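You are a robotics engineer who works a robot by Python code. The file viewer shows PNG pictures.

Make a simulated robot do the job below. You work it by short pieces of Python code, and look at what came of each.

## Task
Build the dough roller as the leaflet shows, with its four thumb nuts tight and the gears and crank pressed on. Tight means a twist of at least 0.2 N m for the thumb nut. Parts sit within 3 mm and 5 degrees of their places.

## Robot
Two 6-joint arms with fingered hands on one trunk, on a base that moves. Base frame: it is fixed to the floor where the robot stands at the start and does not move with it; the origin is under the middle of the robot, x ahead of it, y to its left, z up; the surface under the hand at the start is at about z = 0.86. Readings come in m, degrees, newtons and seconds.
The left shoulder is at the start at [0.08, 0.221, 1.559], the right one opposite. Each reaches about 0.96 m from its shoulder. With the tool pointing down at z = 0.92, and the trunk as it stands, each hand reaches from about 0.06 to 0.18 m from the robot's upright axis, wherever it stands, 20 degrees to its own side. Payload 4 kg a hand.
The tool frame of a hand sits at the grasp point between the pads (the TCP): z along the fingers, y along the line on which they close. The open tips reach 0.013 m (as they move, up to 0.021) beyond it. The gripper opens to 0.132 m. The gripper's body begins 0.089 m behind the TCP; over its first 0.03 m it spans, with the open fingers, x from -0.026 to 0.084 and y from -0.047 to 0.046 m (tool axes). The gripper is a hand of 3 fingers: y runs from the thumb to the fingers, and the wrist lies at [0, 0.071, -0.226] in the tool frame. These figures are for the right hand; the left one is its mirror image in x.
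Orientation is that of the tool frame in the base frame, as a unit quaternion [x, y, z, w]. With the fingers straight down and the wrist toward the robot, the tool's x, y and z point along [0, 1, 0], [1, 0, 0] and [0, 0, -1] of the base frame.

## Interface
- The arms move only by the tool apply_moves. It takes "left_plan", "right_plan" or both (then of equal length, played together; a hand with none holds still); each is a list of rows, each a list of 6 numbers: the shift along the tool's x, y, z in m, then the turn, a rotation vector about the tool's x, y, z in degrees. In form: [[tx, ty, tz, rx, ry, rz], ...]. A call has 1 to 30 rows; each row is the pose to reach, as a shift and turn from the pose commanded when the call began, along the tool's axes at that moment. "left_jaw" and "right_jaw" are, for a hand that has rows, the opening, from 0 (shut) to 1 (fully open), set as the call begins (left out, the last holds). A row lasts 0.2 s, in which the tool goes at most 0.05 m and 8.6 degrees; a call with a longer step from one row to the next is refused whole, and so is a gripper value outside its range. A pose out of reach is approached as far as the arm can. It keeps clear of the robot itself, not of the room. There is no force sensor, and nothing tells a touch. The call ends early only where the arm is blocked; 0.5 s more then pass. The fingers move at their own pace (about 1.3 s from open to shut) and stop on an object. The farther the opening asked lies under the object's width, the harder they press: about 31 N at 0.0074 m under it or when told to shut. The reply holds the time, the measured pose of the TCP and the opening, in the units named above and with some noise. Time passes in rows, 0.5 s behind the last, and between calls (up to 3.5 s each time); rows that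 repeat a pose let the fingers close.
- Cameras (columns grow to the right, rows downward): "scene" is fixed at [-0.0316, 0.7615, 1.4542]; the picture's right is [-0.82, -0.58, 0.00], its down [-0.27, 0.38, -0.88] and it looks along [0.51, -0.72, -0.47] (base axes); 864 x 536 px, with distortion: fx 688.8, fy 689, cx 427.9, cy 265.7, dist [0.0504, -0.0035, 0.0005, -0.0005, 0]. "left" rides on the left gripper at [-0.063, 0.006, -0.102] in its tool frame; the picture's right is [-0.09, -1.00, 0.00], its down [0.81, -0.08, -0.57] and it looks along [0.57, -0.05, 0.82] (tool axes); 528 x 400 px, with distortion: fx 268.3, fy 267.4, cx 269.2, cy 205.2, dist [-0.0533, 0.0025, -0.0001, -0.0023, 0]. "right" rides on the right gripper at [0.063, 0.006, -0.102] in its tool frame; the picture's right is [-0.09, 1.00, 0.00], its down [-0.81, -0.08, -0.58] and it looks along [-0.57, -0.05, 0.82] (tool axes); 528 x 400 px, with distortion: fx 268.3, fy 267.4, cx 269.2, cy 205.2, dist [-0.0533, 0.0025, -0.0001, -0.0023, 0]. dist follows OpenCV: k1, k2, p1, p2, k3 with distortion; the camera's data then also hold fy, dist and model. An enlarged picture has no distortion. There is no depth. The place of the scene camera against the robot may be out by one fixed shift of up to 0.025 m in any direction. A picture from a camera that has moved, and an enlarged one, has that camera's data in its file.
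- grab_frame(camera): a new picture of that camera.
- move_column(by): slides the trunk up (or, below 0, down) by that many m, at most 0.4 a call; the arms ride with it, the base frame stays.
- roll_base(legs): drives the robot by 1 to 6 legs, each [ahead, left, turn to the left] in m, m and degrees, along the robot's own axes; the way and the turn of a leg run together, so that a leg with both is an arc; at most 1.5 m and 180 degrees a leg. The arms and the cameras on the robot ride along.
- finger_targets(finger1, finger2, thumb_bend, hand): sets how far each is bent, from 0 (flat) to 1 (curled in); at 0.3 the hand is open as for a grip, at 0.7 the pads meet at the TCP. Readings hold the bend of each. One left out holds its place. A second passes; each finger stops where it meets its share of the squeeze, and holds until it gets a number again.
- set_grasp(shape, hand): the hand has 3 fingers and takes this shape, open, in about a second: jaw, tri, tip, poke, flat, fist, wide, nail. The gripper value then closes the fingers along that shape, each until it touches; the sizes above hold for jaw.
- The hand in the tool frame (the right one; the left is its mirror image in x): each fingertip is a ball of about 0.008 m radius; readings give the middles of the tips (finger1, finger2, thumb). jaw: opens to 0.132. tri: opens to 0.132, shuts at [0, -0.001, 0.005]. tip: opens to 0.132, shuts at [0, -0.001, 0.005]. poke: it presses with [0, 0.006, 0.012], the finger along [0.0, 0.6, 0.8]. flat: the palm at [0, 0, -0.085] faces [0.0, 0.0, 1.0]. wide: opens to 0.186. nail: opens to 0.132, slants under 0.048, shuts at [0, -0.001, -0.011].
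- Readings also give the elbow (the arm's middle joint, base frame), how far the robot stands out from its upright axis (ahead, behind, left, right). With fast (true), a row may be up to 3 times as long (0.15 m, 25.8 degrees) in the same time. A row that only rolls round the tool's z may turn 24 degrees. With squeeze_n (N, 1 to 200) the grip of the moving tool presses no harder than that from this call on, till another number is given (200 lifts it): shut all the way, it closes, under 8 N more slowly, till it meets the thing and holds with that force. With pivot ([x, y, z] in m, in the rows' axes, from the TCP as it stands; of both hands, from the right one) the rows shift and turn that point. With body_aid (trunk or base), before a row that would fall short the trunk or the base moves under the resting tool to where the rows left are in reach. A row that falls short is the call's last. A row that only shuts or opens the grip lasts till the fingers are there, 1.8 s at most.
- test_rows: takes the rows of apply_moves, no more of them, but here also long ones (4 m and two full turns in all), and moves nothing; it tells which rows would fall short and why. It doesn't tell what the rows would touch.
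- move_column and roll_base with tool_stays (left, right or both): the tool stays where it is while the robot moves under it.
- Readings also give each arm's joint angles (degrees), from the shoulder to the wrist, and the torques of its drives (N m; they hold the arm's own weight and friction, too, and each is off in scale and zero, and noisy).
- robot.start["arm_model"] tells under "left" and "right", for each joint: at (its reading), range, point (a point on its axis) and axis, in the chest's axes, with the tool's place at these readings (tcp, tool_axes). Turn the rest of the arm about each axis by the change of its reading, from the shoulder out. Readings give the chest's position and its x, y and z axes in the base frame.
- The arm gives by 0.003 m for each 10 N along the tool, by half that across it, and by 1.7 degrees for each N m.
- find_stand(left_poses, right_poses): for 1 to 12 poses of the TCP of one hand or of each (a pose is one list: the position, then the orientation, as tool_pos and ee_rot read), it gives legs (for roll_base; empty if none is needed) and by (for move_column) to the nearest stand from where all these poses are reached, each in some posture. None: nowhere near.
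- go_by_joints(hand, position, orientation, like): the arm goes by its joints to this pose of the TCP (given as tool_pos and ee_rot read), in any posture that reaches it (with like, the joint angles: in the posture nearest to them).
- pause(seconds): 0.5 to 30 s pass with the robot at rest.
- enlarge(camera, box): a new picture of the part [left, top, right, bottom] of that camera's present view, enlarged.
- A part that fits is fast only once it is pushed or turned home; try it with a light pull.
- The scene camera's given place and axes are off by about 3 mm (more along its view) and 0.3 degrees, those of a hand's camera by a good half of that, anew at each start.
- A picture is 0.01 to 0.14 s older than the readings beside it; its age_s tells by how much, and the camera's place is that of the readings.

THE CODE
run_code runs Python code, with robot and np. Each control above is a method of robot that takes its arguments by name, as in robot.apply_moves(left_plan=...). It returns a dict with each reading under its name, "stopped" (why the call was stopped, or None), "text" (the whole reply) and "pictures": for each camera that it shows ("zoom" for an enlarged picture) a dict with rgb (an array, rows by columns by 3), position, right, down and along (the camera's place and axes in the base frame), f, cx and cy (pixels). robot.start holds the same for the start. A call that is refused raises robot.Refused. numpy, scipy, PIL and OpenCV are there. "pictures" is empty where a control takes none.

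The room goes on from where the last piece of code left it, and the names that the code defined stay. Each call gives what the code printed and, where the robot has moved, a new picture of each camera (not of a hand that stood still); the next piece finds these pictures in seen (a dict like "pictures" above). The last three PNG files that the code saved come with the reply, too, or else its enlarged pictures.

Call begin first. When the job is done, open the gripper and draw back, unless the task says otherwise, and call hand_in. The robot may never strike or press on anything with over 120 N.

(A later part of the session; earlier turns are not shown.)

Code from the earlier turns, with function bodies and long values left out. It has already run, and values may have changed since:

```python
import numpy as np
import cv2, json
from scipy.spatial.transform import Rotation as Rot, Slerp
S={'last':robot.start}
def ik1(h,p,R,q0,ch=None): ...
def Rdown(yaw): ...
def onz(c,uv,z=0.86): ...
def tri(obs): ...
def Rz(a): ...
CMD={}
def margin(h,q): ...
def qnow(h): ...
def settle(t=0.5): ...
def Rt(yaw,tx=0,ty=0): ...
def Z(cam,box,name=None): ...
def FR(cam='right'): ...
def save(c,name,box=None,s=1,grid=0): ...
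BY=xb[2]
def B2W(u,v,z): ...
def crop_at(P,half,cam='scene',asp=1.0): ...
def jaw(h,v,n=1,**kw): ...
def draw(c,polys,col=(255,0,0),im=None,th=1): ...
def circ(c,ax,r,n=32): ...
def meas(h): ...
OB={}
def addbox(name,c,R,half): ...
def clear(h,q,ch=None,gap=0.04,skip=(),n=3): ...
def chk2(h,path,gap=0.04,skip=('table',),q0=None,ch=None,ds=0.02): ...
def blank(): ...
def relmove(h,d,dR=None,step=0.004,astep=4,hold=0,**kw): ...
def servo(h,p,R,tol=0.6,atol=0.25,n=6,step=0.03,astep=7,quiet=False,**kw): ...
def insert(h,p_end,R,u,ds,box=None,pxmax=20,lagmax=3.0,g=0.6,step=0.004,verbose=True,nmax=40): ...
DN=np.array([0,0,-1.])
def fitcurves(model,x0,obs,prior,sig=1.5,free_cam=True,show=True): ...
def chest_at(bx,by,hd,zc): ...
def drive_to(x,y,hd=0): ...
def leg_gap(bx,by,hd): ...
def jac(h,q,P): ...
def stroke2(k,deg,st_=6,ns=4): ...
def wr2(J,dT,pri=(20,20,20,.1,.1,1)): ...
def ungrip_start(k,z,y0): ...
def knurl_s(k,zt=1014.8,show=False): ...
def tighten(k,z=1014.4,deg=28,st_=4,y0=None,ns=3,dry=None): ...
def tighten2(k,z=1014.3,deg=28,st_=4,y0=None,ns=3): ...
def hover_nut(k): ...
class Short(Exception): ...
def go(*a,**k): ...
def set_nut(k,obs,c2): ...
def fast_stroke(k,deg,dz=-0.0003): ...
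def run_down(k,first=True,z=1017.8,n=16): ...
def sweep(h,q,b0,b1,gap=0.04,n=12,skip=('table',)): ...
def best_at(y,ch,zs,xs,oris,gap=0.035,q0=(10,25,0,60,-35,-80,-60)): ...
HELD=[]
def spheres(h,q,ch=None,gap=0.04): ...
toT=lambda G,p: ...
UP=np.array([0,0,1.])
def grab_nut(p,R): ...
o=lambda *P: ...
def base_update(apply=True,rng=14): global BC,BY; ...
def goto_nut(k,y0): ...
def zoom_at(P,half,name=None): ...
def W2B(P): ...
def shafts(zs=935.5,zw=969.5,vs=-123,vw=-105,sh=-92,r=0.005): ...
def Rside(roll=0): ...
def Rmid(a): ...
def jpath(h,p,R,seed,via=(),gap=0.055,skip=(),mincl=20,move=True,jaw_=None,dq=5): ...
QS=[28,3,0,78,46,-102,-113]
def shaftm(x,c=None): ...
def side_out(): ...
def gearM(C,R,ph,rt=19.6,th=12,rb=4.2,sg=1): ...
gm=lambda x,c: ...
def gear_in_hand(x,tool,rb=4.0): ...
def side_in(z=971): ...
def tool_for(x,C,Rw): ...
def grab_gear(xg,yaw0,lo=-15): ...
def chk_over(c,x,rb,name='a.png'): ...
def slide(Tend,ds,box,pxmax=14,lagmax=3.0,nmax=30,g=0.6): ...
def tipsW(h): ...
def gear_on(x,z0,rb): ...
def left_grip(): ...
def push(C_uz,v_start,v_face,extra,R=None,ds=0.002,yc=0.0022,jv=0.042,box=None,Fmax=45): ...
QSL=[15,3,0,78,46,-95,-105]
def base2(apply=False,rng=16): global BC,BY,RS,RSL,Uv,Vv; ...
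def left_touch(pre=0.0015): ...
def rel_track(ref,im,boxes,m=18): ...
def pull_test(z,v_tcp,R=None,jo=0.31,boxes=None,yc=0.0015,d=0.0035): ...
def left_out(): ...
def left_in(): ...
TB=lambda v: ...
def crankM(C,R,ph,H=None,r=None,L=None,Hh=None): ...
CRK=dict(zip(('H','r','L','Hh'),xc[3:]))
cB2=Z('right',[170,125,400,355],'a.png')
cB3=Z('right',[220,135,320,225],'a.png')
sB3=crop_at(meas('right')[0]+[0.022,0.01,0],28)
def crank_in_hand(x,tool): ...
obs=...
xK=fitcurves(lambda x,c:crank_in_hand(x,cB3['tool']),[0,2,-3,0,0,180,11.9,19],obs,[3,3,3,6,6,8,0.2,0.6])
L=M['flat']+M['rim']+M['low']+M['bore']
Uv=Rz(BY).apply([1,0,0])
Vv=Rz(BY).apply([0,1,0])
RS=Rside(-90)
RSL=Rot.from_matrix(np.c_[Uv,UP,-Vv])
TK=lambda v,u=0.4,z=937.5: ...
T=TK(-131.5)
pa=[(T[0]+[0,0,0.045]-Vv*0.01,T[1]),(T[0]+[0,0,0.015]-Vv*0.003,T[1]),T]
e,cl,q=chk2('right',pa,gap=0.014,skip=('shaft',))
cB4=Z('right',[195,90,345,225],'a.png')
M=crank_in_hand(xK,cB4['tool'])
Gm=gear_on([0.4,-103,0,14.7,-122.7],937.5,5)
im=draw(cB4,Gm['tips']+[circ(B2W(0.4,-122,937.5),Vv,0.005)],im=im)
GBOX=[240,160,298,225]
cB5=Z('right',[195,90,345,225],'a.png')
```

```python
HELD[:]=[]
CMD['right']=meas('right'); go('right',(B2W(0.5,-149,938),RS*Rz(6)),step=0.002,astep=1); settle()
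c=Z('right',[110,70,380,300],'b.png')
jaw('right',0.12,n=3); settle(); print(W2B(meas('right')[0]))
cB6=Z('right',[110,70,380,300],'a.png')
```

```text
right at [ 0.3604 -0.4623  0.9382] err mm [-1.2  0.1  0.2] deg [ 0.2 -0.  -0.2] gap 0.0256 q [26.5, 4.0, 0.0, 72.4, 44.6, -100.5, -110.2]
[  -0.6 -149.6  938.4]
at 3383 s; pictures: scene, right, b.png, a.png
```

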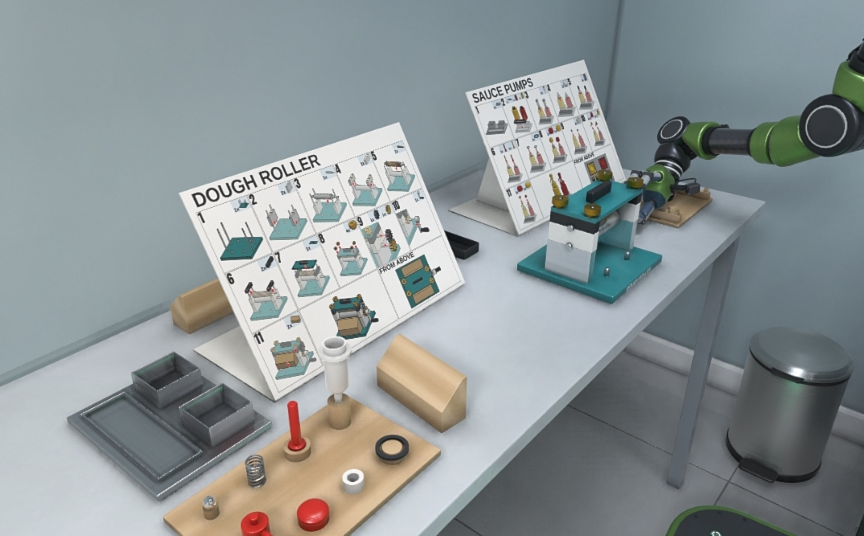

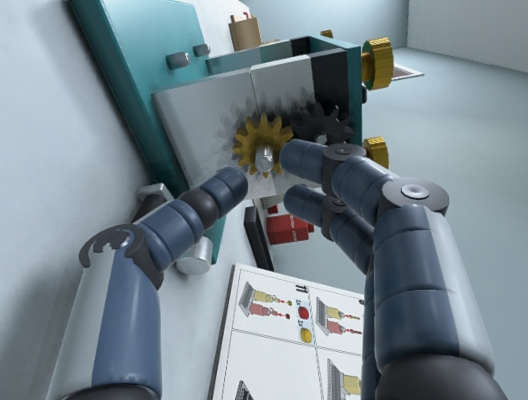

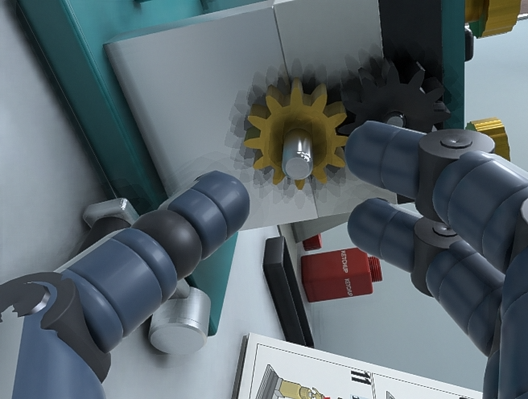

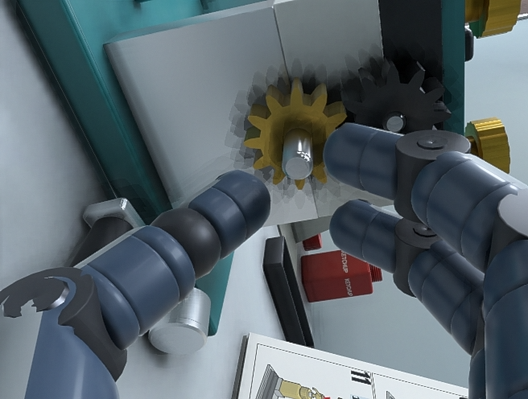

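```python
CMD['right']=meas('right'); go('right',(B2W(0,-152,985),RS*Rz(-3)),step=0.008)
c1=FR('right'); save(c1,'b.png')
assert side_out()
pa=[(B2W(10,-185,1010),Rdown(150))]
e,cl,q=chk2('right',pa,gap=0.06); assert e<0.5 and cl>15
go('right',pa,step=0.02,jaw=0.6); settle(); base_update()
cF1=zoom_at(B2W(25,-140,870),90,'a.png')
```

```text
right at [ 0.3605 -0.4644  0.9828] err mm [-0.3  0.9 -2.2] deg [-0.3  0.   0.1] gap 0.016 q [27.3, 0.6, 0.0, 84.6, 47.2, -101.9, -110.9]
right at [ 0.3573 -0.5168  1.0125] err mm [0.8 1.4 2.5] deg [-0.1  0.2 -0.1] gap 0.016 q [34.7, 2.5, 0.0, 86.9, 48.5, -106.2, -117.6]
q1 [ -15.   -2.    0.  131.  -22.  -95. -154.] margin 9 clear (54, 'asm', 'tip') range [ 0.36 -0.51  1.01] [ 0.37 -0.46  1.09] 17
   [ 0.368 -0.499  1.01 ] q [  -9.   -7.    0.  123.  -24.  -84. -145.] err 0.0 margin 16 clear (28, 'shaft', 'tip')
right at [ 0.3662 -0.499   1.0091] err mm [-1.9  0.1 -0.9] deg [-0.   0.3  0.3] gap 0.0791 q [-9.5, -8.2, 0.0, 123.9, -24.3, -83.6, -144.8]
base dx,dy,deg [ 0.16  0.64 -0.04] res [0.  0.3 0.2 0.2 0.2]
at 3393 s; pictures: scene, right, b.png, a.png
```

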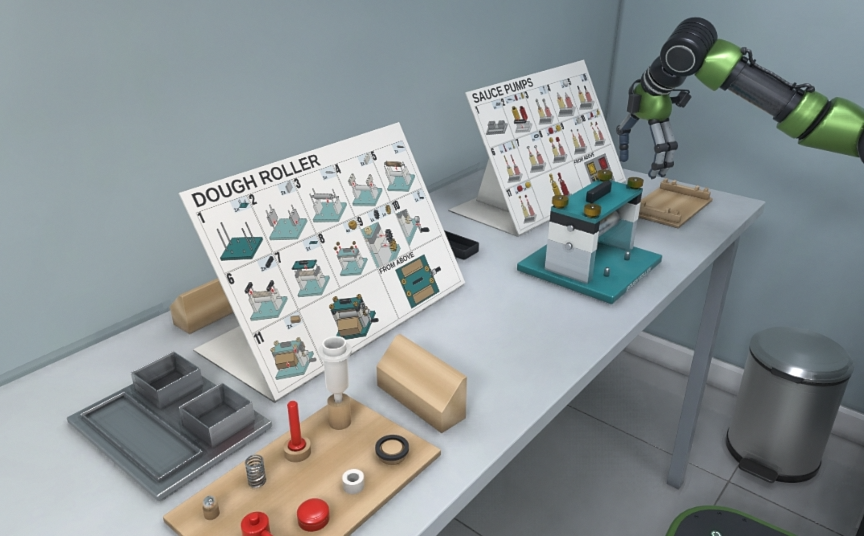

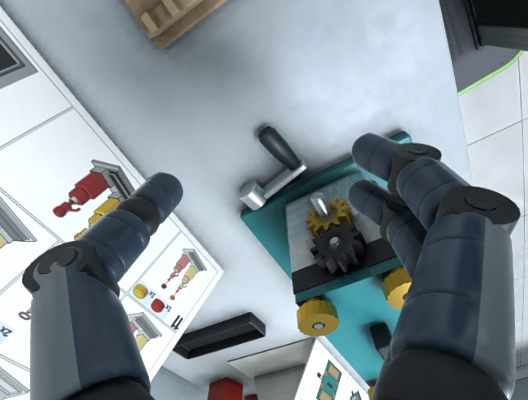

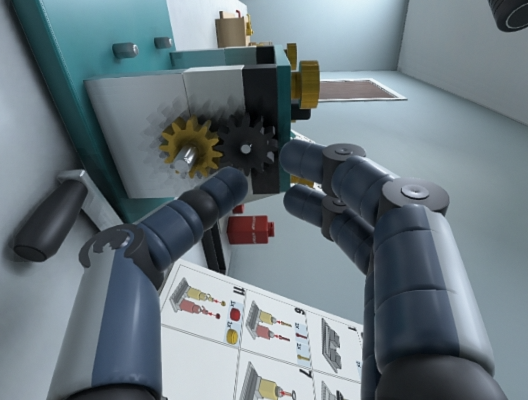

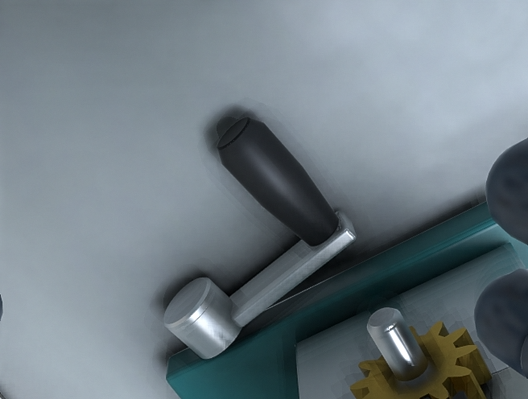

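```python
print(W2B(onz(cF1,(233,133),0.8695)),W2B(onz(cF1,(187,303),0.8717)))
pa=[(B2W(8,-165,960),Rdown(165)),(B2W(8,-150,925),Rdown(172))]
e,cl,q=chk2('right',pa,gap=0.05); 
if e<0.5 and cl>5:
    CMD['right']=meas('right'); go('right',pa,step=0.015,jaw=0.4); settle()
cF2=zoom_at(B2W(35,-130,870),90,'a.png')
```

```text
[  21.8 -166.6  869.5] [  68.8 -121.1  871.7]
   [ 0.368 -0.479  0.96 ] q [ -10.  -11.    0.  117.  -17.  -71. -154.] err 0.0 margin 18 clear (12, 'shaft', 'fing')
   [ 0.369 -0.464  0.925] q [ -11.  -11.    0.  112.  -14.  -63. -158.] err 0.0 margin 14 clear (1, 'shaft', 'fing')
at 3393 s; pictures: a.png
```

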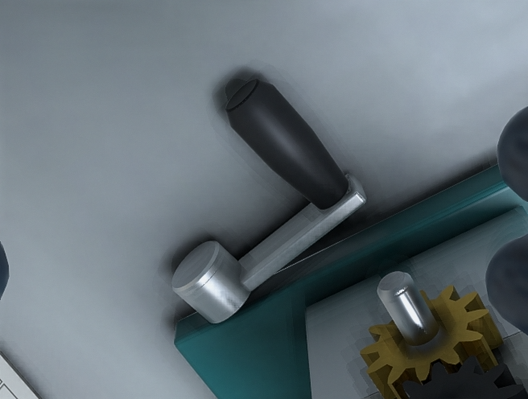

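```python
he=onz(cF2,(243,95),0.8693); hb=onz(cF2,(332,193),0.868); hu=onz(cF2,(196,263),0.8717); print(W2B(he),W2B(hb),W2B(hu),W2B(tri([(cF2,(243,95)),(c1,(28,254))])[0]))
OB['shaft']=(B2W(0,-113,937.5),Rz(BY).as_matrix(),np.array([0.005,0.0105,0.005])); addbox('gears',B2W(0,-98,954),Rz(BY),[0.019,0.006,0.036])
ax=(he-hb); ax[2]=0; ax/=np.linalg.norm(ax); yw=np.degrees(np.arctan2(ax[1],ax[0]))%360-90; print('yaw',yw)
Rg=Rt(yw,-1.5,0); P=he-ax*0.015; tg=np.r_[P[:2],0.8755]-Rg.apply([0,-0.0005,0])
pa=[(tg+ax*0.035+[0,0,0.09],Rg),(tg+ax*0.03+[0,0,0.02],Rg),(tg+[0,0,0.02],Rg),(tg,Rg)]
print(chk2('right',pa,gap=0.034,skip=('table',))); blank()
```

```text
[  21.6 -166.3  869.3] [  13.  -120.5  868. ] [  67.7 -122.3  871.7] [  21.4 -166.3  869.8]
yaw 185.88169312609523
   [ 0.383 -0.501  0.966] q [  -7.   -9.    0.  117.   -8.  -69. -172.] err 26.9 margin 0 clear (37, 'shaft', 'tip')
   [ 0.382 -0.496  0.896] q [  -7.  -10.    0.  106.   -8.  -57. -172.] err 25.5 margin 0 clear (22, 'asm', 'box')
   [ 0.379 -0.466  0.896] q [ -10.  -10.    0.  106.   -6.  -58. -172.] err 15.9 margin 0 clear (0, 'asm', 'box')
   [ 0.379 -0.466  0.876] q [ -10.  -10.    0.  103.   -6.  -55. -172.] err 10.0 margin 0 clear (-5, 'gears', 'box')
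(np.float64(26.90524586952752), -5, array([  -9.738 ,   -9.5384,    0.    ,  102.578 ,   -6.3835,  -54.6237, -172.    ]))
at 3393 s; pictures: z.png
```

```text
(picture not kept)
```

```python
def Rtil(a): return Rot.from_rotvec(Vv*np.radians(-a))*Rdown(180+BY)   # wrist leans toward the robot by a
print(Rtil(40).apply([0,0,1]).round(2))
def ins_pose(a,v=-147): return B2W(-54*np.cos(np.radians(a)),v,937.5-54*np.sin(np.radians(a)))-Rtil(a).apply([0,0,0.005]),Rtil(a)
for b in [(-0.083,-0.40,0,1.497),(-0.13,-0.40,0,1.497),(-0.16,-0.40,0,1.42),(-0.2,-0.42,0,1.42),(-0.2,-0.42,0,1.35)]:
    ch=chest_at(*b); print(b,round(leg_gap(*b[:3]),2))
    for n,(p,R) in dict(drag=(tg,Rt(178,-1.5,-9)),pick=(B2W(15,-180,875),Rdown(175)),high=(B2W(0,-190,1020),Rdown(175)),i20=ins_pose(20),i40=ins_pose(40),side=(B2W(0,-145,937),RS)).items():
        q,e=ik1('right',p,R,[-20,0,0,100,-15,-60,-150] if n!='side' else QS,ch); print('   ',n,q.round(0),round(e,1),round(margin('right',q)),clear('right',q,ch,0.02,(),1))
    q,e=ik1('left',B2W(22,104,955),RSL,QSL,ch); q2,e2=ik1('left',B2W(15,175,1010),RSL,QSL,ch); print('    left',q.round(0),round(margin('left',q)),round(margin('left',q2)),round(e2,1))
blank()
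```

```text
[ 0.64 -0.05 -0.77]
(-0.083, -0.4, 0, 1.497) 0.1
    drag [ -21.   -7.    0.  100.   -9.  -55. -152.] 0.0 20 [(2, 'table', 'tip')]
    pick [ -23.   -7.    0.  100.  -21.  -58. -146.] 0.0 26 [(3, 'table', 'tip')]
    high [ -23.   -7.    0.  124.  -18.  -82. -155.] 0.0 17 [(70, 'gears', 'tip')]
    i20 [ -46.  -21.    0.  114.  -52.  -58. -115.] 0.0 33 [(23, 'shaft', 'fing')]
    i40 [-56. -23.   0. 102. -85. -59. -83.] 0.0 43 [(24, 'shaft', 'fing')]
    side [  10.   -2.    0.   79.   50.  -86. -104.] 0.0 29 [(11, 'cradle', 'palm')]
    left [  24.   17.    0.   58.   43. -101. -120.] 14 3 0.0
(-0.13, -0.4, 0, 1.497) 0.11
    drag [ -18.    0.    0.   92.   -7.  -54. -155.] 0.0 17 [(2, 'table', 'tip')]
    pick [ -20.   -1.    0.   93.  -19.  -57. -149.] 0.0 23 [(3, 'table', 'tip')]
    high [ -20.   -0.    0.  117.  -16.  -80. -158.] 0.0 14 [(70, 'gears', 'tip')]
    i20 [ -39.  -16.    0.  110.  -48.  -54. -121.] 0.0 37 [(23, 'shaft', 'fing')]
    i40 [-47. -19.   0.  99. -85. -51. -86.] 0.0 47 [(24, 'shaft', 'fing')]
    side [   9.    6.    0.   70.   50.  -84. -104.] 0.0 31 [(12, 'cradle', 'palm')]
    left [  22.   26.    0.   43.   44.  -96. -122.] 19 8 0.0
(-0.16, -0.4, 0, 1.42) 0.13
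    drag [ -17.    5.    0.  100.   -5.  -66. -158.] 0.0 14 [(2, 'table', 'tip')]
    pick [ -19.    4.    0.  101.  -16.  -68. -155.] 0.0 17 [(3, 'table', 'tip')]
    high [ -18.   10.    0.  120.  -15.  -92. -162.] 0.0 10 [(70, 'gears', 'tip')]
    i20 [ -35.  -11.    0.  119.  -40.  -61. -136.] 0.0 28 [(23, 'shaft', 'fing')]
    i40 [ -42.  -18.    0.  111.  -73.  -48. -104.] 0.0 36 [(24, 'shaft', 'fing')]
    side [  9.   8.   0.  81.  50. -92. -93.] 0.0 23 [(12, 'cradle', 'palm')]
    left [  21.   27.    0.   57.   46. -105. -112.] 10 1 0.0
(-0.2, -0.42, 0, 1.42) 0.14
    drag [ -18.   12.    0.   91.   -6.  -64. -156.] 0.0 16 [(2, 'table', 'tip')]
    pick [ -20.   11.    0.   92.  -17.  -67. -154.] 0.0 18 [(3, 'table', 'tip')]
    high [ -19.   15.    0.  112.  -15.  -90. -161.] 0.0 11 [(70, 'gears', 'tip')]
    i20 [ -34.   -4.    0.  112.  -39.  -61. -137.] 0.0 35 [(23, 'shaft', 'fing')]
    i40 [ -40.  -11.    0.  105.  -72.  -47. -106.] 0.0 42 [(24, 'shaft', 'fing')]
    side [  5.  14.   0.  73.  50. -89. -93.] 0.0 26 [(12, 'cradle', 'palm')]
    left [  21.   38.    0.   38.   44.  -99. -118.] 16 6 0.0
(-0.2, -0.42, 0, 1.35) 0.14
    drag [ -18.   14.    0.  100.   -6.  -75. -158.] 0.0 14 [(2, 'table', 'tip')]
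    pick [ -20.   13.    0.  101.  -16.  -78. -157.] 0.0 15 [(3, 'table', 'tip')]
    high [ -19.   22.    0.  116.  -16. -100. -164.] 0.0 8 [(70, 'gears', 'tip')]
    i20 [ -34.   -1.    0.  121.  -35.  -70. -145.] 0.0 26 [(23, 'shaft', 'fing')]
    i40 [ -40.  -10.    0.  116.  -62.  -51. -121.] 0.0 31 [(24, 'shaft', 'fing')]
    side [  5.  13.   0.  86.  50. -96. -84.] 0.0 19 [(12, 'cradle', 'palm')]
    left [  21.   34.    0.   57.   47. -110. -107.] 5 0 12.6
at 3393 s; pictures: z.png
```

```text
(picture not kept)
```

```python
print(sweep('right',qnow('right'),S['last']['robot x, y, heading'],(-0.13,-0.39,0),gap=0.08))
drive_to(-0.13,-0.39,0)
Rg=Rt(180,-1.5,-9); P=he-ax*0.016; tg=np.r_[P[:2],0.8775]-Rg.apply([0,-0.0005,0])-Rg.apply([0,0,0.005])*[1,1,0]
pa=[(tg+ax*0.04+[0,0,0.1],Rg),(tg+ax*0.03+[0,0,0.03],Rg),(tg+[0,0,0.022],Rg),(tg,Rg)]
e,cl,q=chk2('right',pa,gap=0.034,skip=('table',)); assert e<0.5 and cl>6
CMD['right']=meas('right'); go('right',pa[:2],step=0.02,jaw=0.27); servo('right',*pa[2],n=2,step=0.008)
cF3=zoom_at(P,80,'a.png')
```

```text
(86, 'asm', 'tip')
edge 0.384 leg 0.122
None [] [-0.131, -0.3864, 0.2] [0.587, 0.29, 0.519, 0.3] [-0.1231, -0.3835, 1.4984]
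   [ 0.383 -0.506  0.978] q [ -10.   -0.    0.  110.    1.  -70. -167.] err 0.0 margin 5 clear (57, 'shaft', 'tip')
   [ 0.382 -0.496  0.908] q [ -11.   -1.    0.   99.   -0.  -58. -165.] err 0.0 margin 5 clear (40, 'shaft', 'fing')
   [ 0.379 -0.466  0.9  ] q [ -16.   -1.    0.   97.   -4.  -57. -160.] err 0.0 margin 9 clear (18, 'shaft', 'fing')
   [ 0.379 -0.466  0.878] q [ -16.   -1.    0.   94.   -4.  -54. -160.] err 0.0 margin 12 clear (18, 'shaft', 'fing')
right at [ 0.3801 -0.4979  0.9041] err mm [-2.1 -1.9 -3.4] deg [-0.2 -0.   0. ] gap 0.0361 q [-11.1, -2.2, 0.0, 100.0, -0.3, -58.3, -165.6]
right at [ 0.3801 -0.4667  0.8999] off [ 1.  -0.5  0.4] 0.44 n 2 gap 0.0361 q [-15.6, -1.3, 0.0, 98.2, -3.1, -57.3, -160.3]
at 3401 s; pictures: scene, right, left, a.png
```

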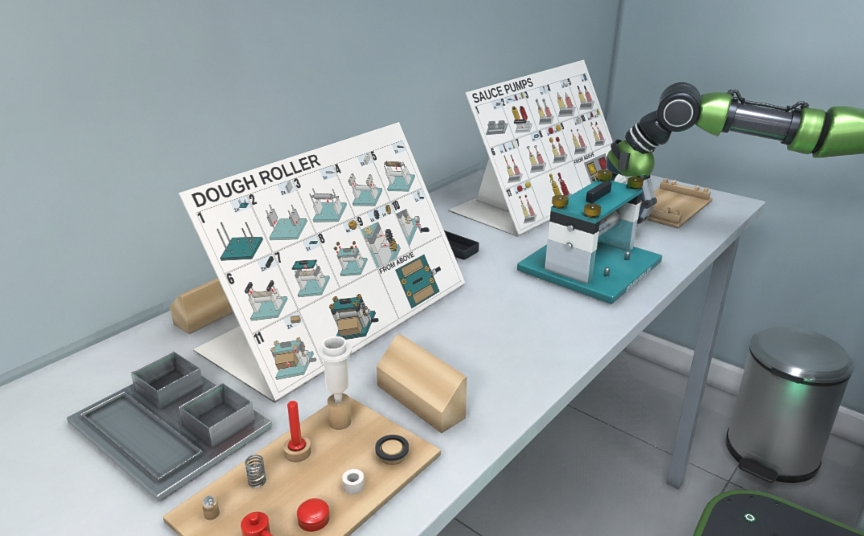

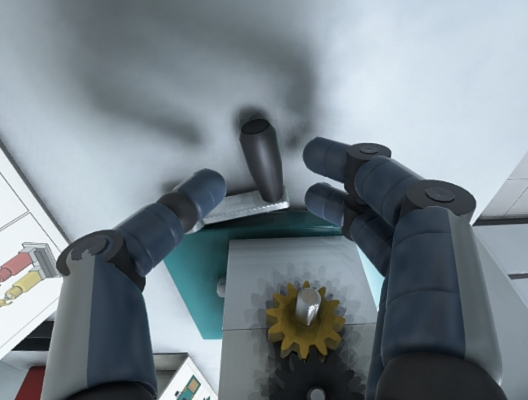

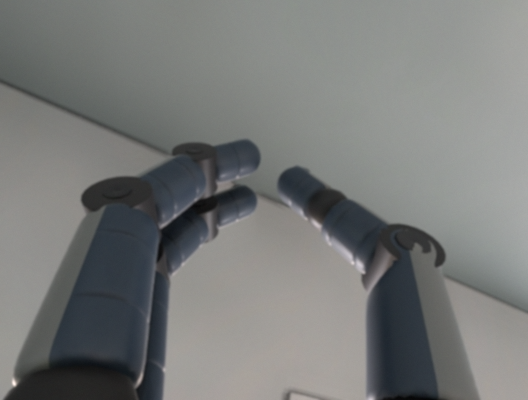

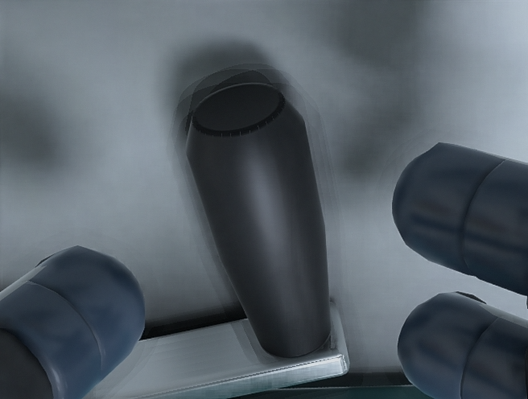

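```python
insert('right',tg,Rg,DN,0.004,verbose=True,lagmax=2.5)
print(jaw('right',0,squeeze_n=8)); settle(); print(S['last']['right_fingertips'],S['last']['right_finger_gap'])
c=Z('right',[150,90,350,240],'b.png')
CMD['right']=meas('right'); p,R=meas('right'); go('right',(p-Vv*0.035+Uv*(-0.005)+[0,0,0.0008],Rz(-6)*R),step=0.004,astep=1)
jaw('right',0.27,n=2); CMD['right']=meas('right'); p=meas('right')[0]
go('right',(p+[0,0,0.035]+Vv*0.005,Rt(172,0,-3)),step=0.01,jaw=0.45); settle()
cF3=zoom_at(p+Uv*0.02+Vv*0.01,100,'a.png')
```

```text
rem 17.8 lat [-0.7  0.1  0. ] lag -0.6 slip (0, 0) [7.16, 7.64]
  rem 12.6 lat [0.3 1.1 0. ] lag -1.9 slip (0, 0) [8.8, 7.52]
  rem 8.3 lat [ 0.4 -0.3  0. ] lag -2.1 slip (0, 0) [8.82, 7.28]
  rem 6.3 lat [-0.1 -0.4  0. ] lag -0.1 slip (0, 0) [8.41, 7.12]
  rem 3.6 lat [-0.4  0.6  0. ] lag 1.2 slip (0, 0) [7.04, 7.56]
  rem -2.3 lat [-0.2  0.9  0. ] lag -0.8 slip (0, 0) [6.81, 6.67]
0.0185
[[0.0119, 0.0166, 0.0062], [-0.0122, 0.0179, 0.0058], [0.0005, -0.0172, 0.0049]] 0.014
right at [ 0.3709 -0.5008  0.8762] err mm [ 0.6 -0.8 -1.3] deg [ 0.2 -0.1 -0.1] gap 0.015 q [-12.2, -3.8, 0.0, 96.9, -5.7, -53.9, -156.7]
right at [ 0.3737 -0.4963  0.911 ] err mm [ 2.3 -0.2  0.2] deg [ 0.2 -0.1 -0. ] gap 0.0584 q [-17.0, -3.2, 0.0, 102.0, -15.5, -61.4, -150.8]
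at 3412 s; pictures: scene, right, b.png, a.png
```

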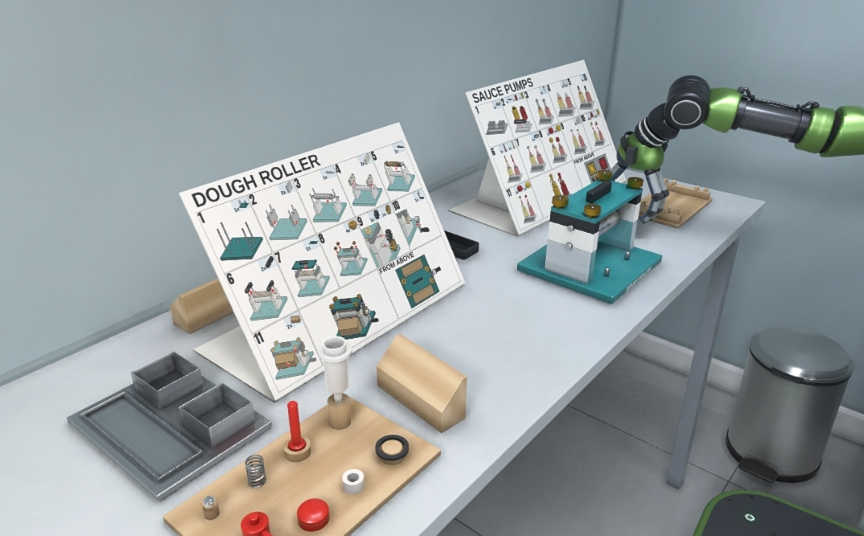

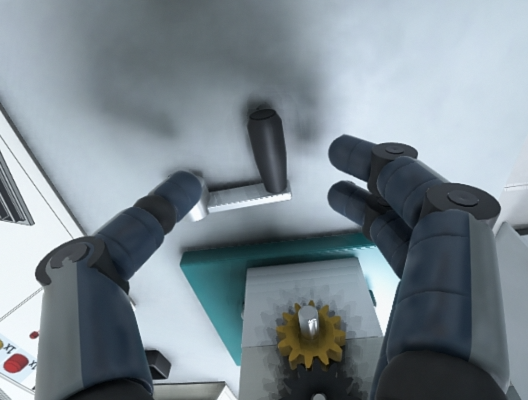

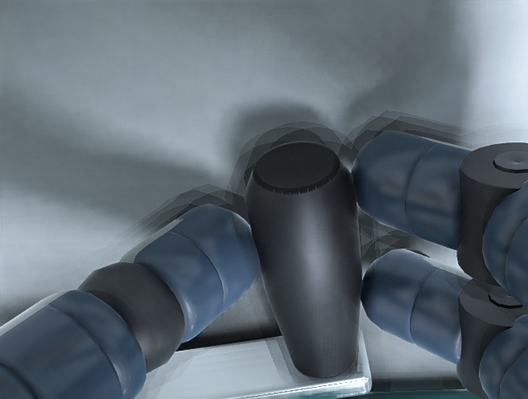

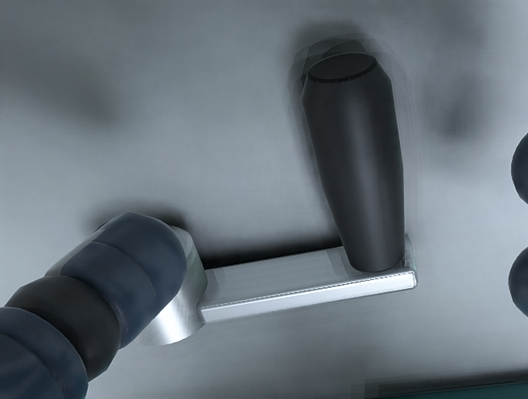

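```python
he=onz(cF3,(342,67),0.8693); hb=onz(cF3,(376,254),0.868); print(W2B(he),W2B(hb))
ax=(he-hb); ax[2]=0; ax/=np.linalg.norm(ax); yw=np.degrees(np.arctan2(ax[1],ax[0]))%360-90; print('yaw',yw)
Rg=Rt(yw,-1.5,0); P=he-ax*0.0235; tg=np.r_[P[:2],0.8746]-Rg.apply([0,-0.0005,0])
e,cl,q=chk2('right',[(tg+[0,0,0.022],Rg),(tg,Rg)],gap=0.034,skip=('table',)); assert e<0.5 and cl>6
servo('right',tg+[0,0,0.022],Rg,n=3,step=0.008,jaw=0.24)
insert('right',tg+[0,0,0.004],Rg,DN,0.005,verbose=False,lagmax=4); insert('right',tg,Rg,DN,0.0015,verbose=True,lagmax=2.2)
print(jaw('right',0,squeeze_n=18)); settle(); print(meas('right')[0],S['last']['right_fingertips'],S['last']['right_finger_gap'])
c=Z('right',[130,110,330,260],'b.png')
CMD['right']=meas('right'); relmove('right',[0,0,0.015],step=0.004); settle(); print(S['last']['right_fingertips'],S['last']['right_finger_gap'])
cH1=Z('right',[130,110,330,260],'a.png')
```

```text
[  12.7 -201.7  869.3] [  12.  -154.5  868. ]
yaw 176.1565932609659
   [ 0.371 -0.492  0.897] q [ -18.   -1.    0.   97.  -16.  -61. -155.] err 0.0 margin 17 clear (33, 'asm', 'box')
   [ 0.371 -0.492  0.875] q [ -18.   -1.    0.   94.  -16.  -58. -153.] err 0.0 margin 18 clear (24, 'gears', 'box')
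right at [ 0.3703 -0.4922  0.8966] off [-0.2  0.2  0. ] 0.32 n 3 gap 0.0328 q [-18.4, -1.8, 0.0, 98.8, -15.7, -61.4, -154.8]
  rem 1.8 lat [0.4 0.7 0. ] lag -0.4 slip (0, 0) [8.36, 7.42]
  rem 1.5 lat [0.2 0.4 0. ] lag 0.7 slip (0, 0) [6.36, 6.48]
  rem 0.8 lat [ 1.5 -0.1  0. ] lag 1.6 slip (0, 0) [4.44, 5.18]
  rem 0.5 lat [0.6 0.6 0. ] lag 2.4 slip (0, 0) [3.81, 3.44]
  guard stop
0.0148
[ 0.3715 -0.4915  0.8743] [[0.0109, 0.0132, 0.0049], [-0.0118, 0.0116, 0.0058], [-0.0003, -0.0178, 0.0027]] 0.0149
[[0.0109, 0.0132, 0.0049], [-0.0118, 0.0116, 0.0058], [0.0004, -0.0172, 0.0035]] 0.0148
at 3423 s; pictures: scene, right, b.png, a.png
```

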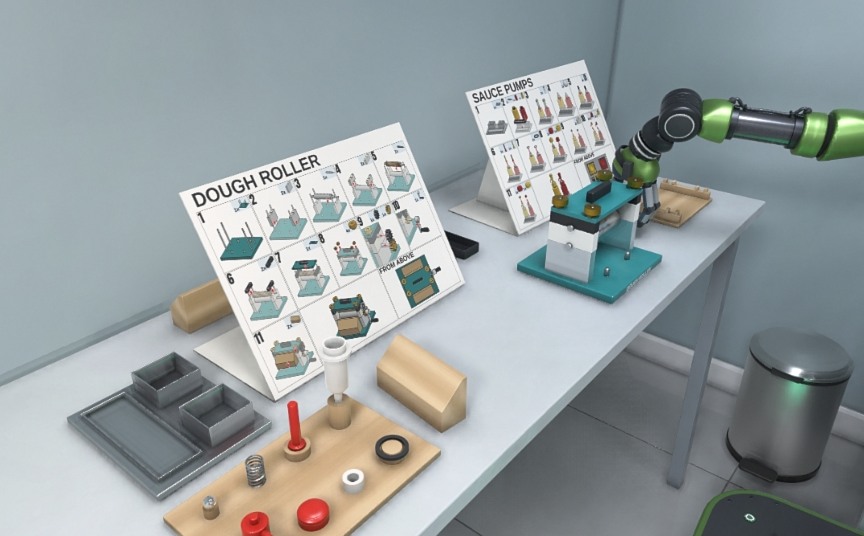

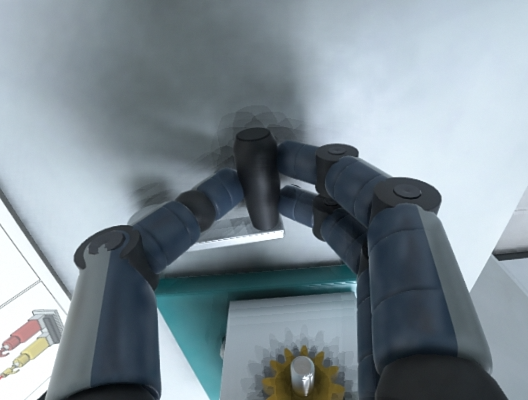

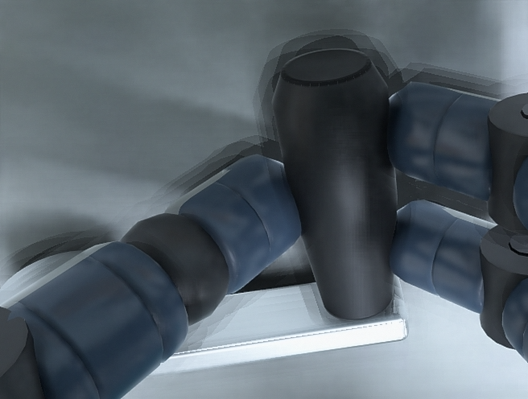

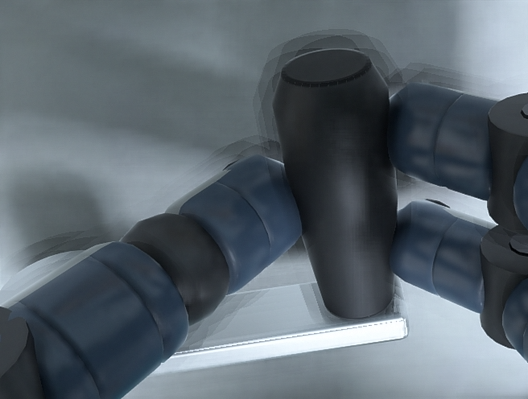

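```python
HELD[:]=[(np.array([-0.02,-0.056,0.003]),0.016),(np.array([-0.027,-0.002,0.005]),0.011),(np.array([0.02,-0.002,0.005]),0.01)]
p,R=meas('right'); hi=ins_pose(40,-195); hi=(hi[0]+[0,0,0.085],hi[1])
pa=[(p+[0,0,0.06]-Vv*0.01,R),(B2W(-25,-195,990),Rtil(20)),hi]
e,cl,q=chk2('right',pa,gap=0.015,skip=()); assert e<0.5 and cl>8
CMD['right']=meas('right'); go('right',pa,step=0.015,astep=4); settle(); print(S['last']['right_fingertips'],S['last']['right_finger_gap'])
cH2=Z('right',[130,110,330,260],'a.png'); p,R=meas('right'); sH2=crop_at(p+R.apply([-0.02,-0.03,0.004]),36); save(sH2,'b.png')
```

```text
[ 0.369 -0.502  0.946] q [ -17.   -1.    0.  106.  -14.  -69. -158.] err 0.0 margin 14 clear (26, 'shaft', 'held')
   [ 0.332 -0.506  0.99 ] q [ -25.  -18.    0.  122.  -33.  -53. -143.] err 0.0 margin 16 clear (30, 'shaft', 'held')
   [ 0.313 -0.505  0.992] q [ -36.  -28.    0.  119.  -73.  -42. -103.] err 0.0 margin 25 clear (53, 'gears', 'held')
right at [ 0.3153 -0.503   0.9923] err mm [2.4 1.5 0.7] deg [-0.1  0.1  0.3] gap 0.0148 q [-35.7, -28.2, 0.0, 119.7, -73.2, -41.7, -103.7]
[[0.0109, 0.0132, 0.0049], [-0.0118, 0.0116, 0.0058], [0.0004, -0.0172, 0.0035]] 0.0148
at 3427 s; pictures: scene, right, a.png, b.png
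```

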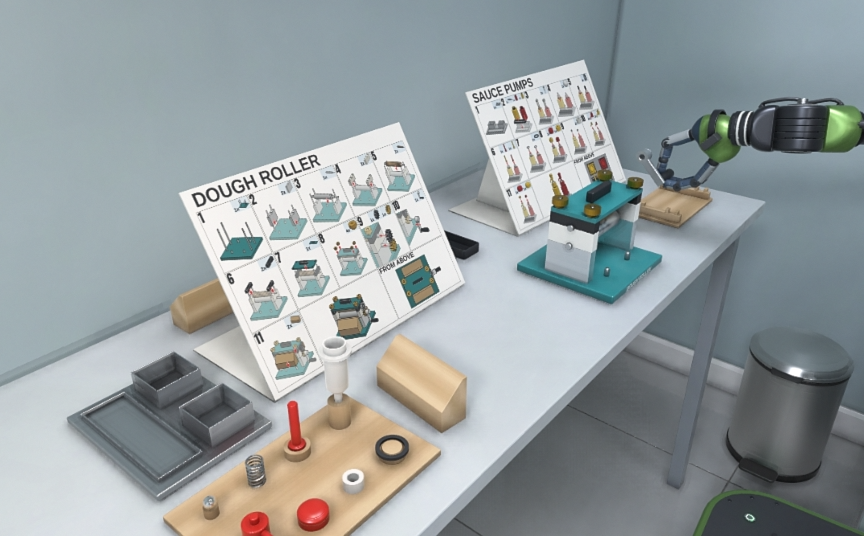

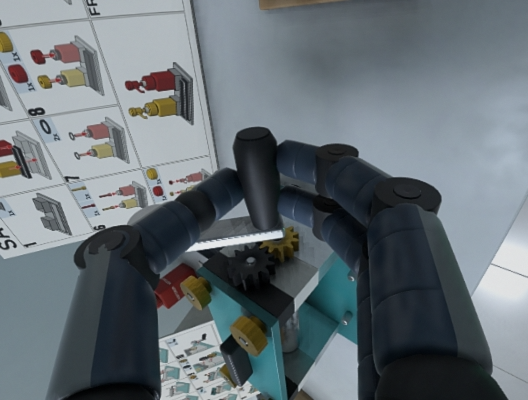

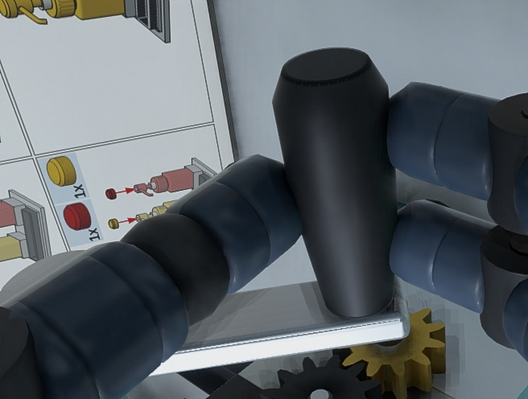

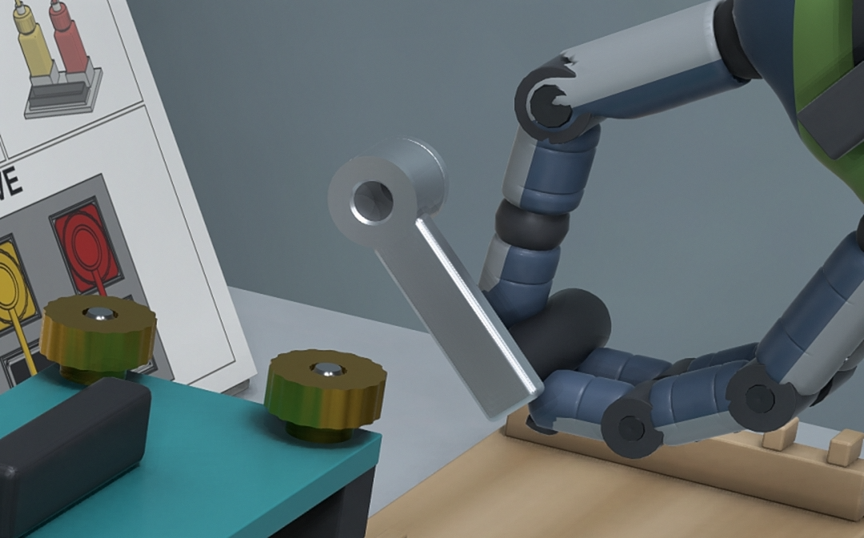

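```python
import inspect
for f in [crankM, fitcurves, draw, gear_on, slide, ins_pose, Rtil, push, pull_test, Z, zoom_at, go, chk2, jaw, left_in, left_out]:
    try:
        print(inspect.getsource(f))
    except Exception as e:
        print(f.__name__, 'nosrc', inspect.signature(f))
print(meas('right'))
```

```text
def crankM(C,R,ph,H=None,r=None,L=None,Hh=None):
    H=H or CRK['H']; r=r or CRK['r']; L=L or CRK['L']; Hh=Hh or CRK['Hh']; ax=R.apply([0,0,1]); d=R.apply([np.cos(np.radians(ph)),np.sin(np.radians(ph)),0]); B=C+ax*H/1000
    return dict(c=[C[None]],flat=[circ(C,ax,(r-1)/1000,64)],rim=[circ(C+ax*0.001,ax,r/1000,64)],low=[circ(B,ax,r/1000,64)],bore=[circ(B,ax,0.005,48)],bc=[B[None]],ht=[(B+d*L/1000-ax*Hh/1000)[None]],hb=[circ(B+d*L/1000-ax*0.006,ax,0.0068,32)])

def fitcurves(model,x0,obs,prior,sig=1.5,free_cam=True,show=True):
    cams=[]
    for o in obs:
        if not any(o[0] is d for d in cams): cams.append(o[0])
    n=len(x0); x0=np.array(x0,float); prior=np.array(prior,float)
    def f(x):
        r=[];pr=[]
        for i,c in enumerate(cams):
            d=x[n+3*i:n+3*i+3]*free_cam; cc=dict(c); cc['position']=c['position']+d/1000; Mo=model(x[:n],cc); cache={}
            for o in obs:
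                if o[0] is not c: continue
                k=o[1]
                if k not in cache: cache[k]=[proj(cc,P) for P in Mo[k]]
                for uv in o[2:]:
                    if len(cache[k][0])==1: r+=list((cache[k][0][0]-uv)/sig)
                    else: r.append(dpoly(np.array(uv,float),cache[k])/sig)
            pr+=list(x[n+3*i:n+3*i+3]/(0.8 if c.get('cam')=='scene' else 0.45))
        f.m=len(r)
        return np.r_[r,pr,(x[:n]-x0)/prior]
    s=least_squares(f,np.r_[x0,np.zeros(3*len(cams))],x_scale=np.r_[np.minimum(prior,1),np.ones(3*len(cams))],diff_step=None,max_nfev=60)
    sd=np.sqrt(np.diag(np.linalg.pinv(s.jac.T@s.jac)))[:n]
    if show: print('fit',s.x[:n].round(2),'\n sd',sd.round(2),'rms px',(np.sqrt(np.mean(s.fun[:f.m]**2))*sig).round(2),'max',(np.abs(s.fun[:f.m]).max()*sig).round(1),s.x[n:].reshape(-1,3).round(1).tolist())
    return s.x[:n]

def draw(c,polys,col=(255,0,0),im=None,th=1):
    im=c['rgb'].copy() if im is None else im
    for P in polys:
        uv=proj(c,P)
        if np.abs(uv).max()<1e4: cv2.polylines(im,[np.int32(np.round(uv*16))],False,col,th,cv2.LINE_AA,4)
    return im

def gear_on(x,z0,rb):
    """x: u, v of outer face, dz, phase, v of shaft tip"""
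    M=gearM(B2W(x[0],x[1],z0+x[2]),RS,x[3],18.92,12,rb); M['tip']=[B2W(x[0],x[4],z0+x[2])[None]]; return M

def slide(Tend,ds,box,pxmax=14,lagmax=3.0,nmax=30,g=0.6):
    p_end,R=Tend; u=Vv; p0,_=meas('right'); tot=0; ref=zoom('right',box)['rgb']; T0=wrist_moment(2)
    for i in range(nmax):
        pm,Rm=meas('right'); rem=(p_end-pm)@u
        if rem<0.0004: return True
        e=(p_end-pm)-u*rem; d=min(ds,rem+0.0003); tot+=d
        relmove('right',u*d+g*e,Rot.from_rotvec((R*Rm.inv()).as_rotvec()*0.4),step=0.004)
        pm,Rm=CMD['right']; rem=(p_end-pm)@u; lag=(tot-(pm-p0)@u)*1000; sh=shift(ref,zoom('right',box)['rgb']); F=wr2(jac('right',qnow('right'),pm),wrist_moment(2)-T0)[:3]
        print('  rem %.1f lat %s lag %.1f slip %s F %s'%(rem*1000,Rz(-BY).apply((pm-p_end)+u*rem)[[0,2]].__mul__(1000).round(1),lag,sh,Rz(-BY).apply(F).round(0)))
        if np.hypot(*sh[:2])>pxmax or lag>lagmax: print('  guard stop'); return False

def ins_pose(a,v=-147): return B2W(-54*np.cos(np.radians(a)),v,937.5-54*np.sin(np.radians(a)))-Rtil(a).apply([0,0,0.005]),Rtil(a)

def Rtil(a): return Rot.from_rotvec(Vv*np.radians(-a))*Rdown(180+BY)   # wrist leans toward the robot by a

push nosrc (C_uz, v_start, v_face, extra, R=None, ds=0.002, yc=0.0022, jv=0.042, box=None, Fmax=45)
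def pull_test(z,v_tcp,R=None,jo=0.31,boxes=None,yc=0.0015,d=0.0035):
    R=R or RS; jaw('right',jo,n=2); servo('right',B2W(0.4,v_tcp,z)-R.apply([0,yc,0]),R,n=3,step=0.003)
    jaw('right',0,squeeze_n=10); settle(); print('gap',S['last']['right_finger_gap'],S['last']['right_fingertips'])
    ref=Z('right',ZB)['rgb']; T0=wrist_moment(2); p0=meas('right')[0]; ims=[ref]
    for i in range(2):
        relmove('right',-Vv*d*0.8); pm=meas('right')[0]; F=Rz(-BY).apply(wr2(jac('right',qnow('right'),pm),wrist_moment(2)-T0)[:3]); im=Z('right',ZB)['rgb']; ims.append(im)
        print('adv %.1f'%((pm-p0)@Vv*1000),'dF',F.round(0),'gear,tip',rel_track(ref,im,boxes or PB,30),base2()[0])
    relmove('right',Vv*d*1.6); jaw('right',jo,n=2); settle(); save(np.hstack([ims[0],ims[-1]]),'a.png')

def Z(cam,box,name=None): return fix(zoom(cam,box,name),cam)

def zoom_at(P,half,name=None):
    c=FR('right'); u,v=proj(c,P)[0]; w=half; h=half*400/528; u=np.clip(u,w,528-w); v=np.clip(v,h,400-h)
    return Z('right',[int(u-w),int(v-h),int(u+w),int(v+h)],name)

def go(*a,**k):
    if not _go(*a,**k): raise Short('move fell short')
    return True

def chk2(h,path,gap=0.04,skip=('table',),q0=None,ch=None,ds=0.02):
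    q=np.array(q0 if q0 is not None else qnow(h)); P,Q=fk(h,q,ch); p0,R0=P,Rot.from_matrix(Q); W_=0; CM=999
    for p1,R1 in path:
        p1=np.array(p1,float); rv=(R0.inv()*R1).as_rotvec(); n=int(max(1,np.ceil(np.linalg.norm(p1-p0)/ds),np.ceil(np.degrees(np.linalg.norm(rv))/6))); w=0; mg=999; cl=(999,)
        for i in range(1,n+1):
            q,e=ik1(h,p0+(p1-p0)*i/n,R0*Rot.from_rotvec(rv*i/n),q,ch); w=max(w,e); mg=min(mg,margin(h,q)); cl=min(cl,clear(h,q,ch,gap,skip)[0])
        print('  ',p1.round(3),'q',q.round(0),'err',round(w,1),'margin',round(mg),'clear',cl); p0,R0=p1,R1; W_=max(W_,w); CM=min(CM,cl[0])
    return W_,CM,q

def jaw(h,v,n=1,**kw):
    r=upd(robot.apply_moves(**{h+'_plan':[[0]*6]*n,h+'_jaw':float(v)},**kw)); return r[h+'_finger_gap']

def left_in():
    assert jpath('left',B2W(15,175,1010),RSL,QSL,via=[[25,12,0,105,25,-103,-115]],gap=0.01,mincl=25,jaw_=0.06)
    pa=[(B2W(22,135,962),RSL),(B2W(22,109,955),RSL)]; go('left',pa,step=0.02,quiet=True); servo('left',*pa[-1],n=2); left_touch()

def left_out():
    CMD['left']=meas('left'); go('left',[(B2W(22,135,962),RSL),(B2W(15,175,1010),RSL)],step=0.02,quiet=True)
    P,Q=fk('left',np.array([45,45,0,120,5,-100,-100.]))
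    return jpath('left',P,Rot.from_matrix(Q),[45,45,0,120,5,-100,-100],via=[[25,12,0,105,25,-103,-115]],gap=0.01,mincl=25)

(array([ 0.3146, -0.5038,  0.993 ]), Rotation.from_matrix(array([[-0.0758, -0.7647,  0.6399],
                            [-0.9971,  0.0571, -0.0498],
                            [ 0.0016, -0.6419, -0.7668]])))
at 3427 s; pictures: none, as the robot has not moved
```

```python
print(CRK)
save(cH2['rgb'],'a.png'); save(sH2['rgb'],'b.png')
fr=FR('right'); save(fr['rgb'],'c.png')
print(S['last']['right_fingertips'])
```

```text
{'H': np.float64(19.008617369481193), 'r': np.float64(11.77791520595798), 'L': np.float64(54.11373166691832), 'Hh': np.float64(53.84434858805255)}
[[0.0109, 0.0132, 0.0049], [-0.0118, 0.0116, 0.0058], [0.0004, -0.0172, 0.0035]]
at 3427 s; pictures: a.png, b.png, c.png
```

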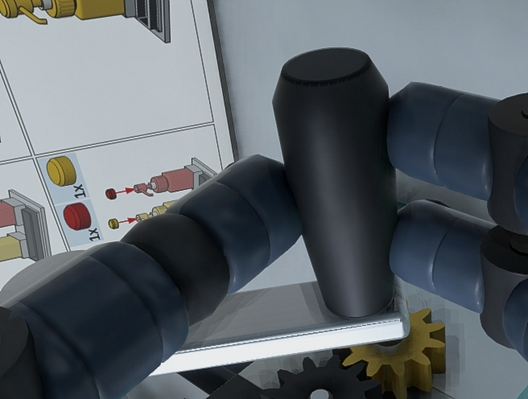

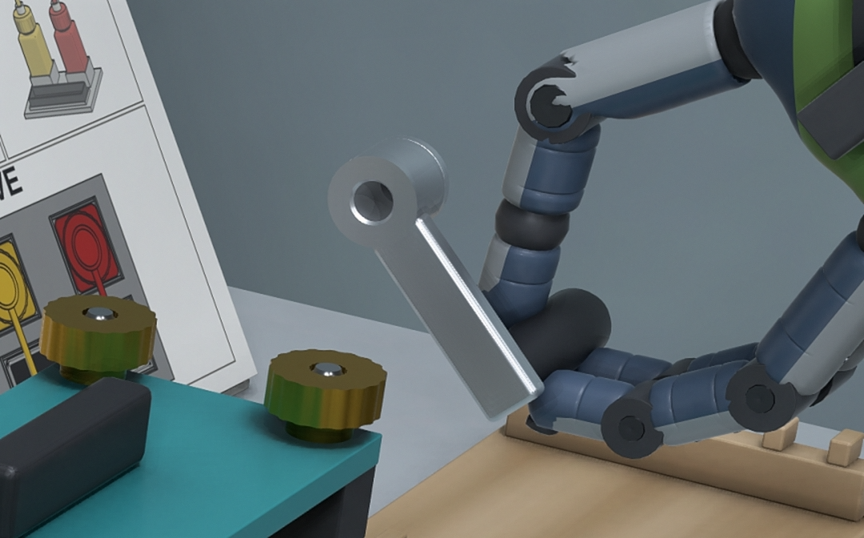

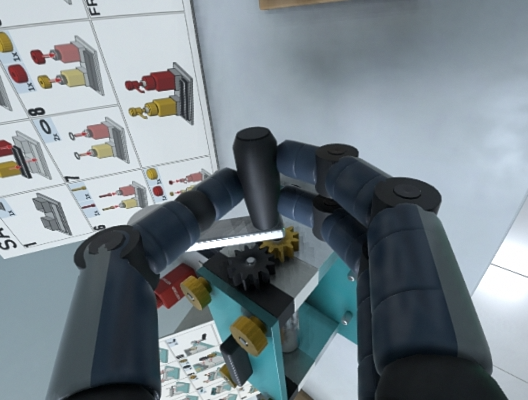

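```python
def crankB(B,ax,d,H=19.9,r=11.8,L=54.1,Hh=53.9):
    """B bore-face centre, ax pointing from closed end to bore face, d from hub to handle"""
    ax=ax/np.linalg.norm(ax); d=d-ax*(d@ax); d/=np.linalg.norm(d); w=np.cross(ax,d); m=0.001
    C=B-ax*H*m; Hd=B+d*L*m
    ln=lambda a,b:np.linspace(a,b,12)
    M=dict(c=[C[None]],rim=[circ(C+ax*m,ax,r*m,64)],low=[circ(B,ax,r*m,64)],bore=[circ(B,ax,0.0052,48)],bc=[B[None]],ht=[(Hd-ax*Hh*m)[None]],hb=[circ(Hd-ax*0.006,ax,0.0062,32)],
       htr=[circ(Hd-ax*Hh*m,ax,0.0068,32)])
    for nm,s in (('p',1),('m',-1)):
        M['a0'+nm]=[ln(B+w*s*0.008+d*0.009,Hd+d*0.008+w*s*0.008)]
        M['a6'+nm]=[ln(B+w*s*0.008+d*0.009-ax*0.006,Hd+d*0.008+w*s*0.008-ax*0.006)]
    M['end']=[ln(Hd+d*0.008-w*0.008,Hd+d*0.008+w*0.008)]
    return M
def crankW(x):
    R=Rz(BY)*Rot.from_euler('xz',[x[3],x[4]],degrees=True)
    return crankB(B2W(*x[:3]),R.apply([0,1,0]),R.apply([-np.cos(np.radians(x[5])),0,-np.sin(np.radians(x[5]))]))
pT,RT=meas('right'); print(W2B(pT))
obs=[(sH2,'bc',(372,201)),(sH2,'low',(328,200),(372,153),(416,205),(370,250)),(sH2,'rim',(412,138),(448,180)),(cH2,'ht',(326,66))]
x0=[0,-150,1025,0,0,40]
xh=fitcurves(lambda x,c:crankW(x),x0,obs,[20,20,20,10,10,15])
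M=crankW(xh); al=sum(M.values(),[])
save(draw(sH2,al),'a.png'); save(draw(cH2,al),'b.png')
```

```text
[ -43.  -194.1  993. ]
fit [   0.87 -168.25 1026.19    0.25    0.24   33.07] 
 sd [1.44 3.16 1.43 1.49 1.58 7.22] rms px 1.42 max 3.6 [[0.2, -0.1, 0.1], [-0.1, 0.0, -0.0]]
at 3427 s; pictures: a.png, b.png
```

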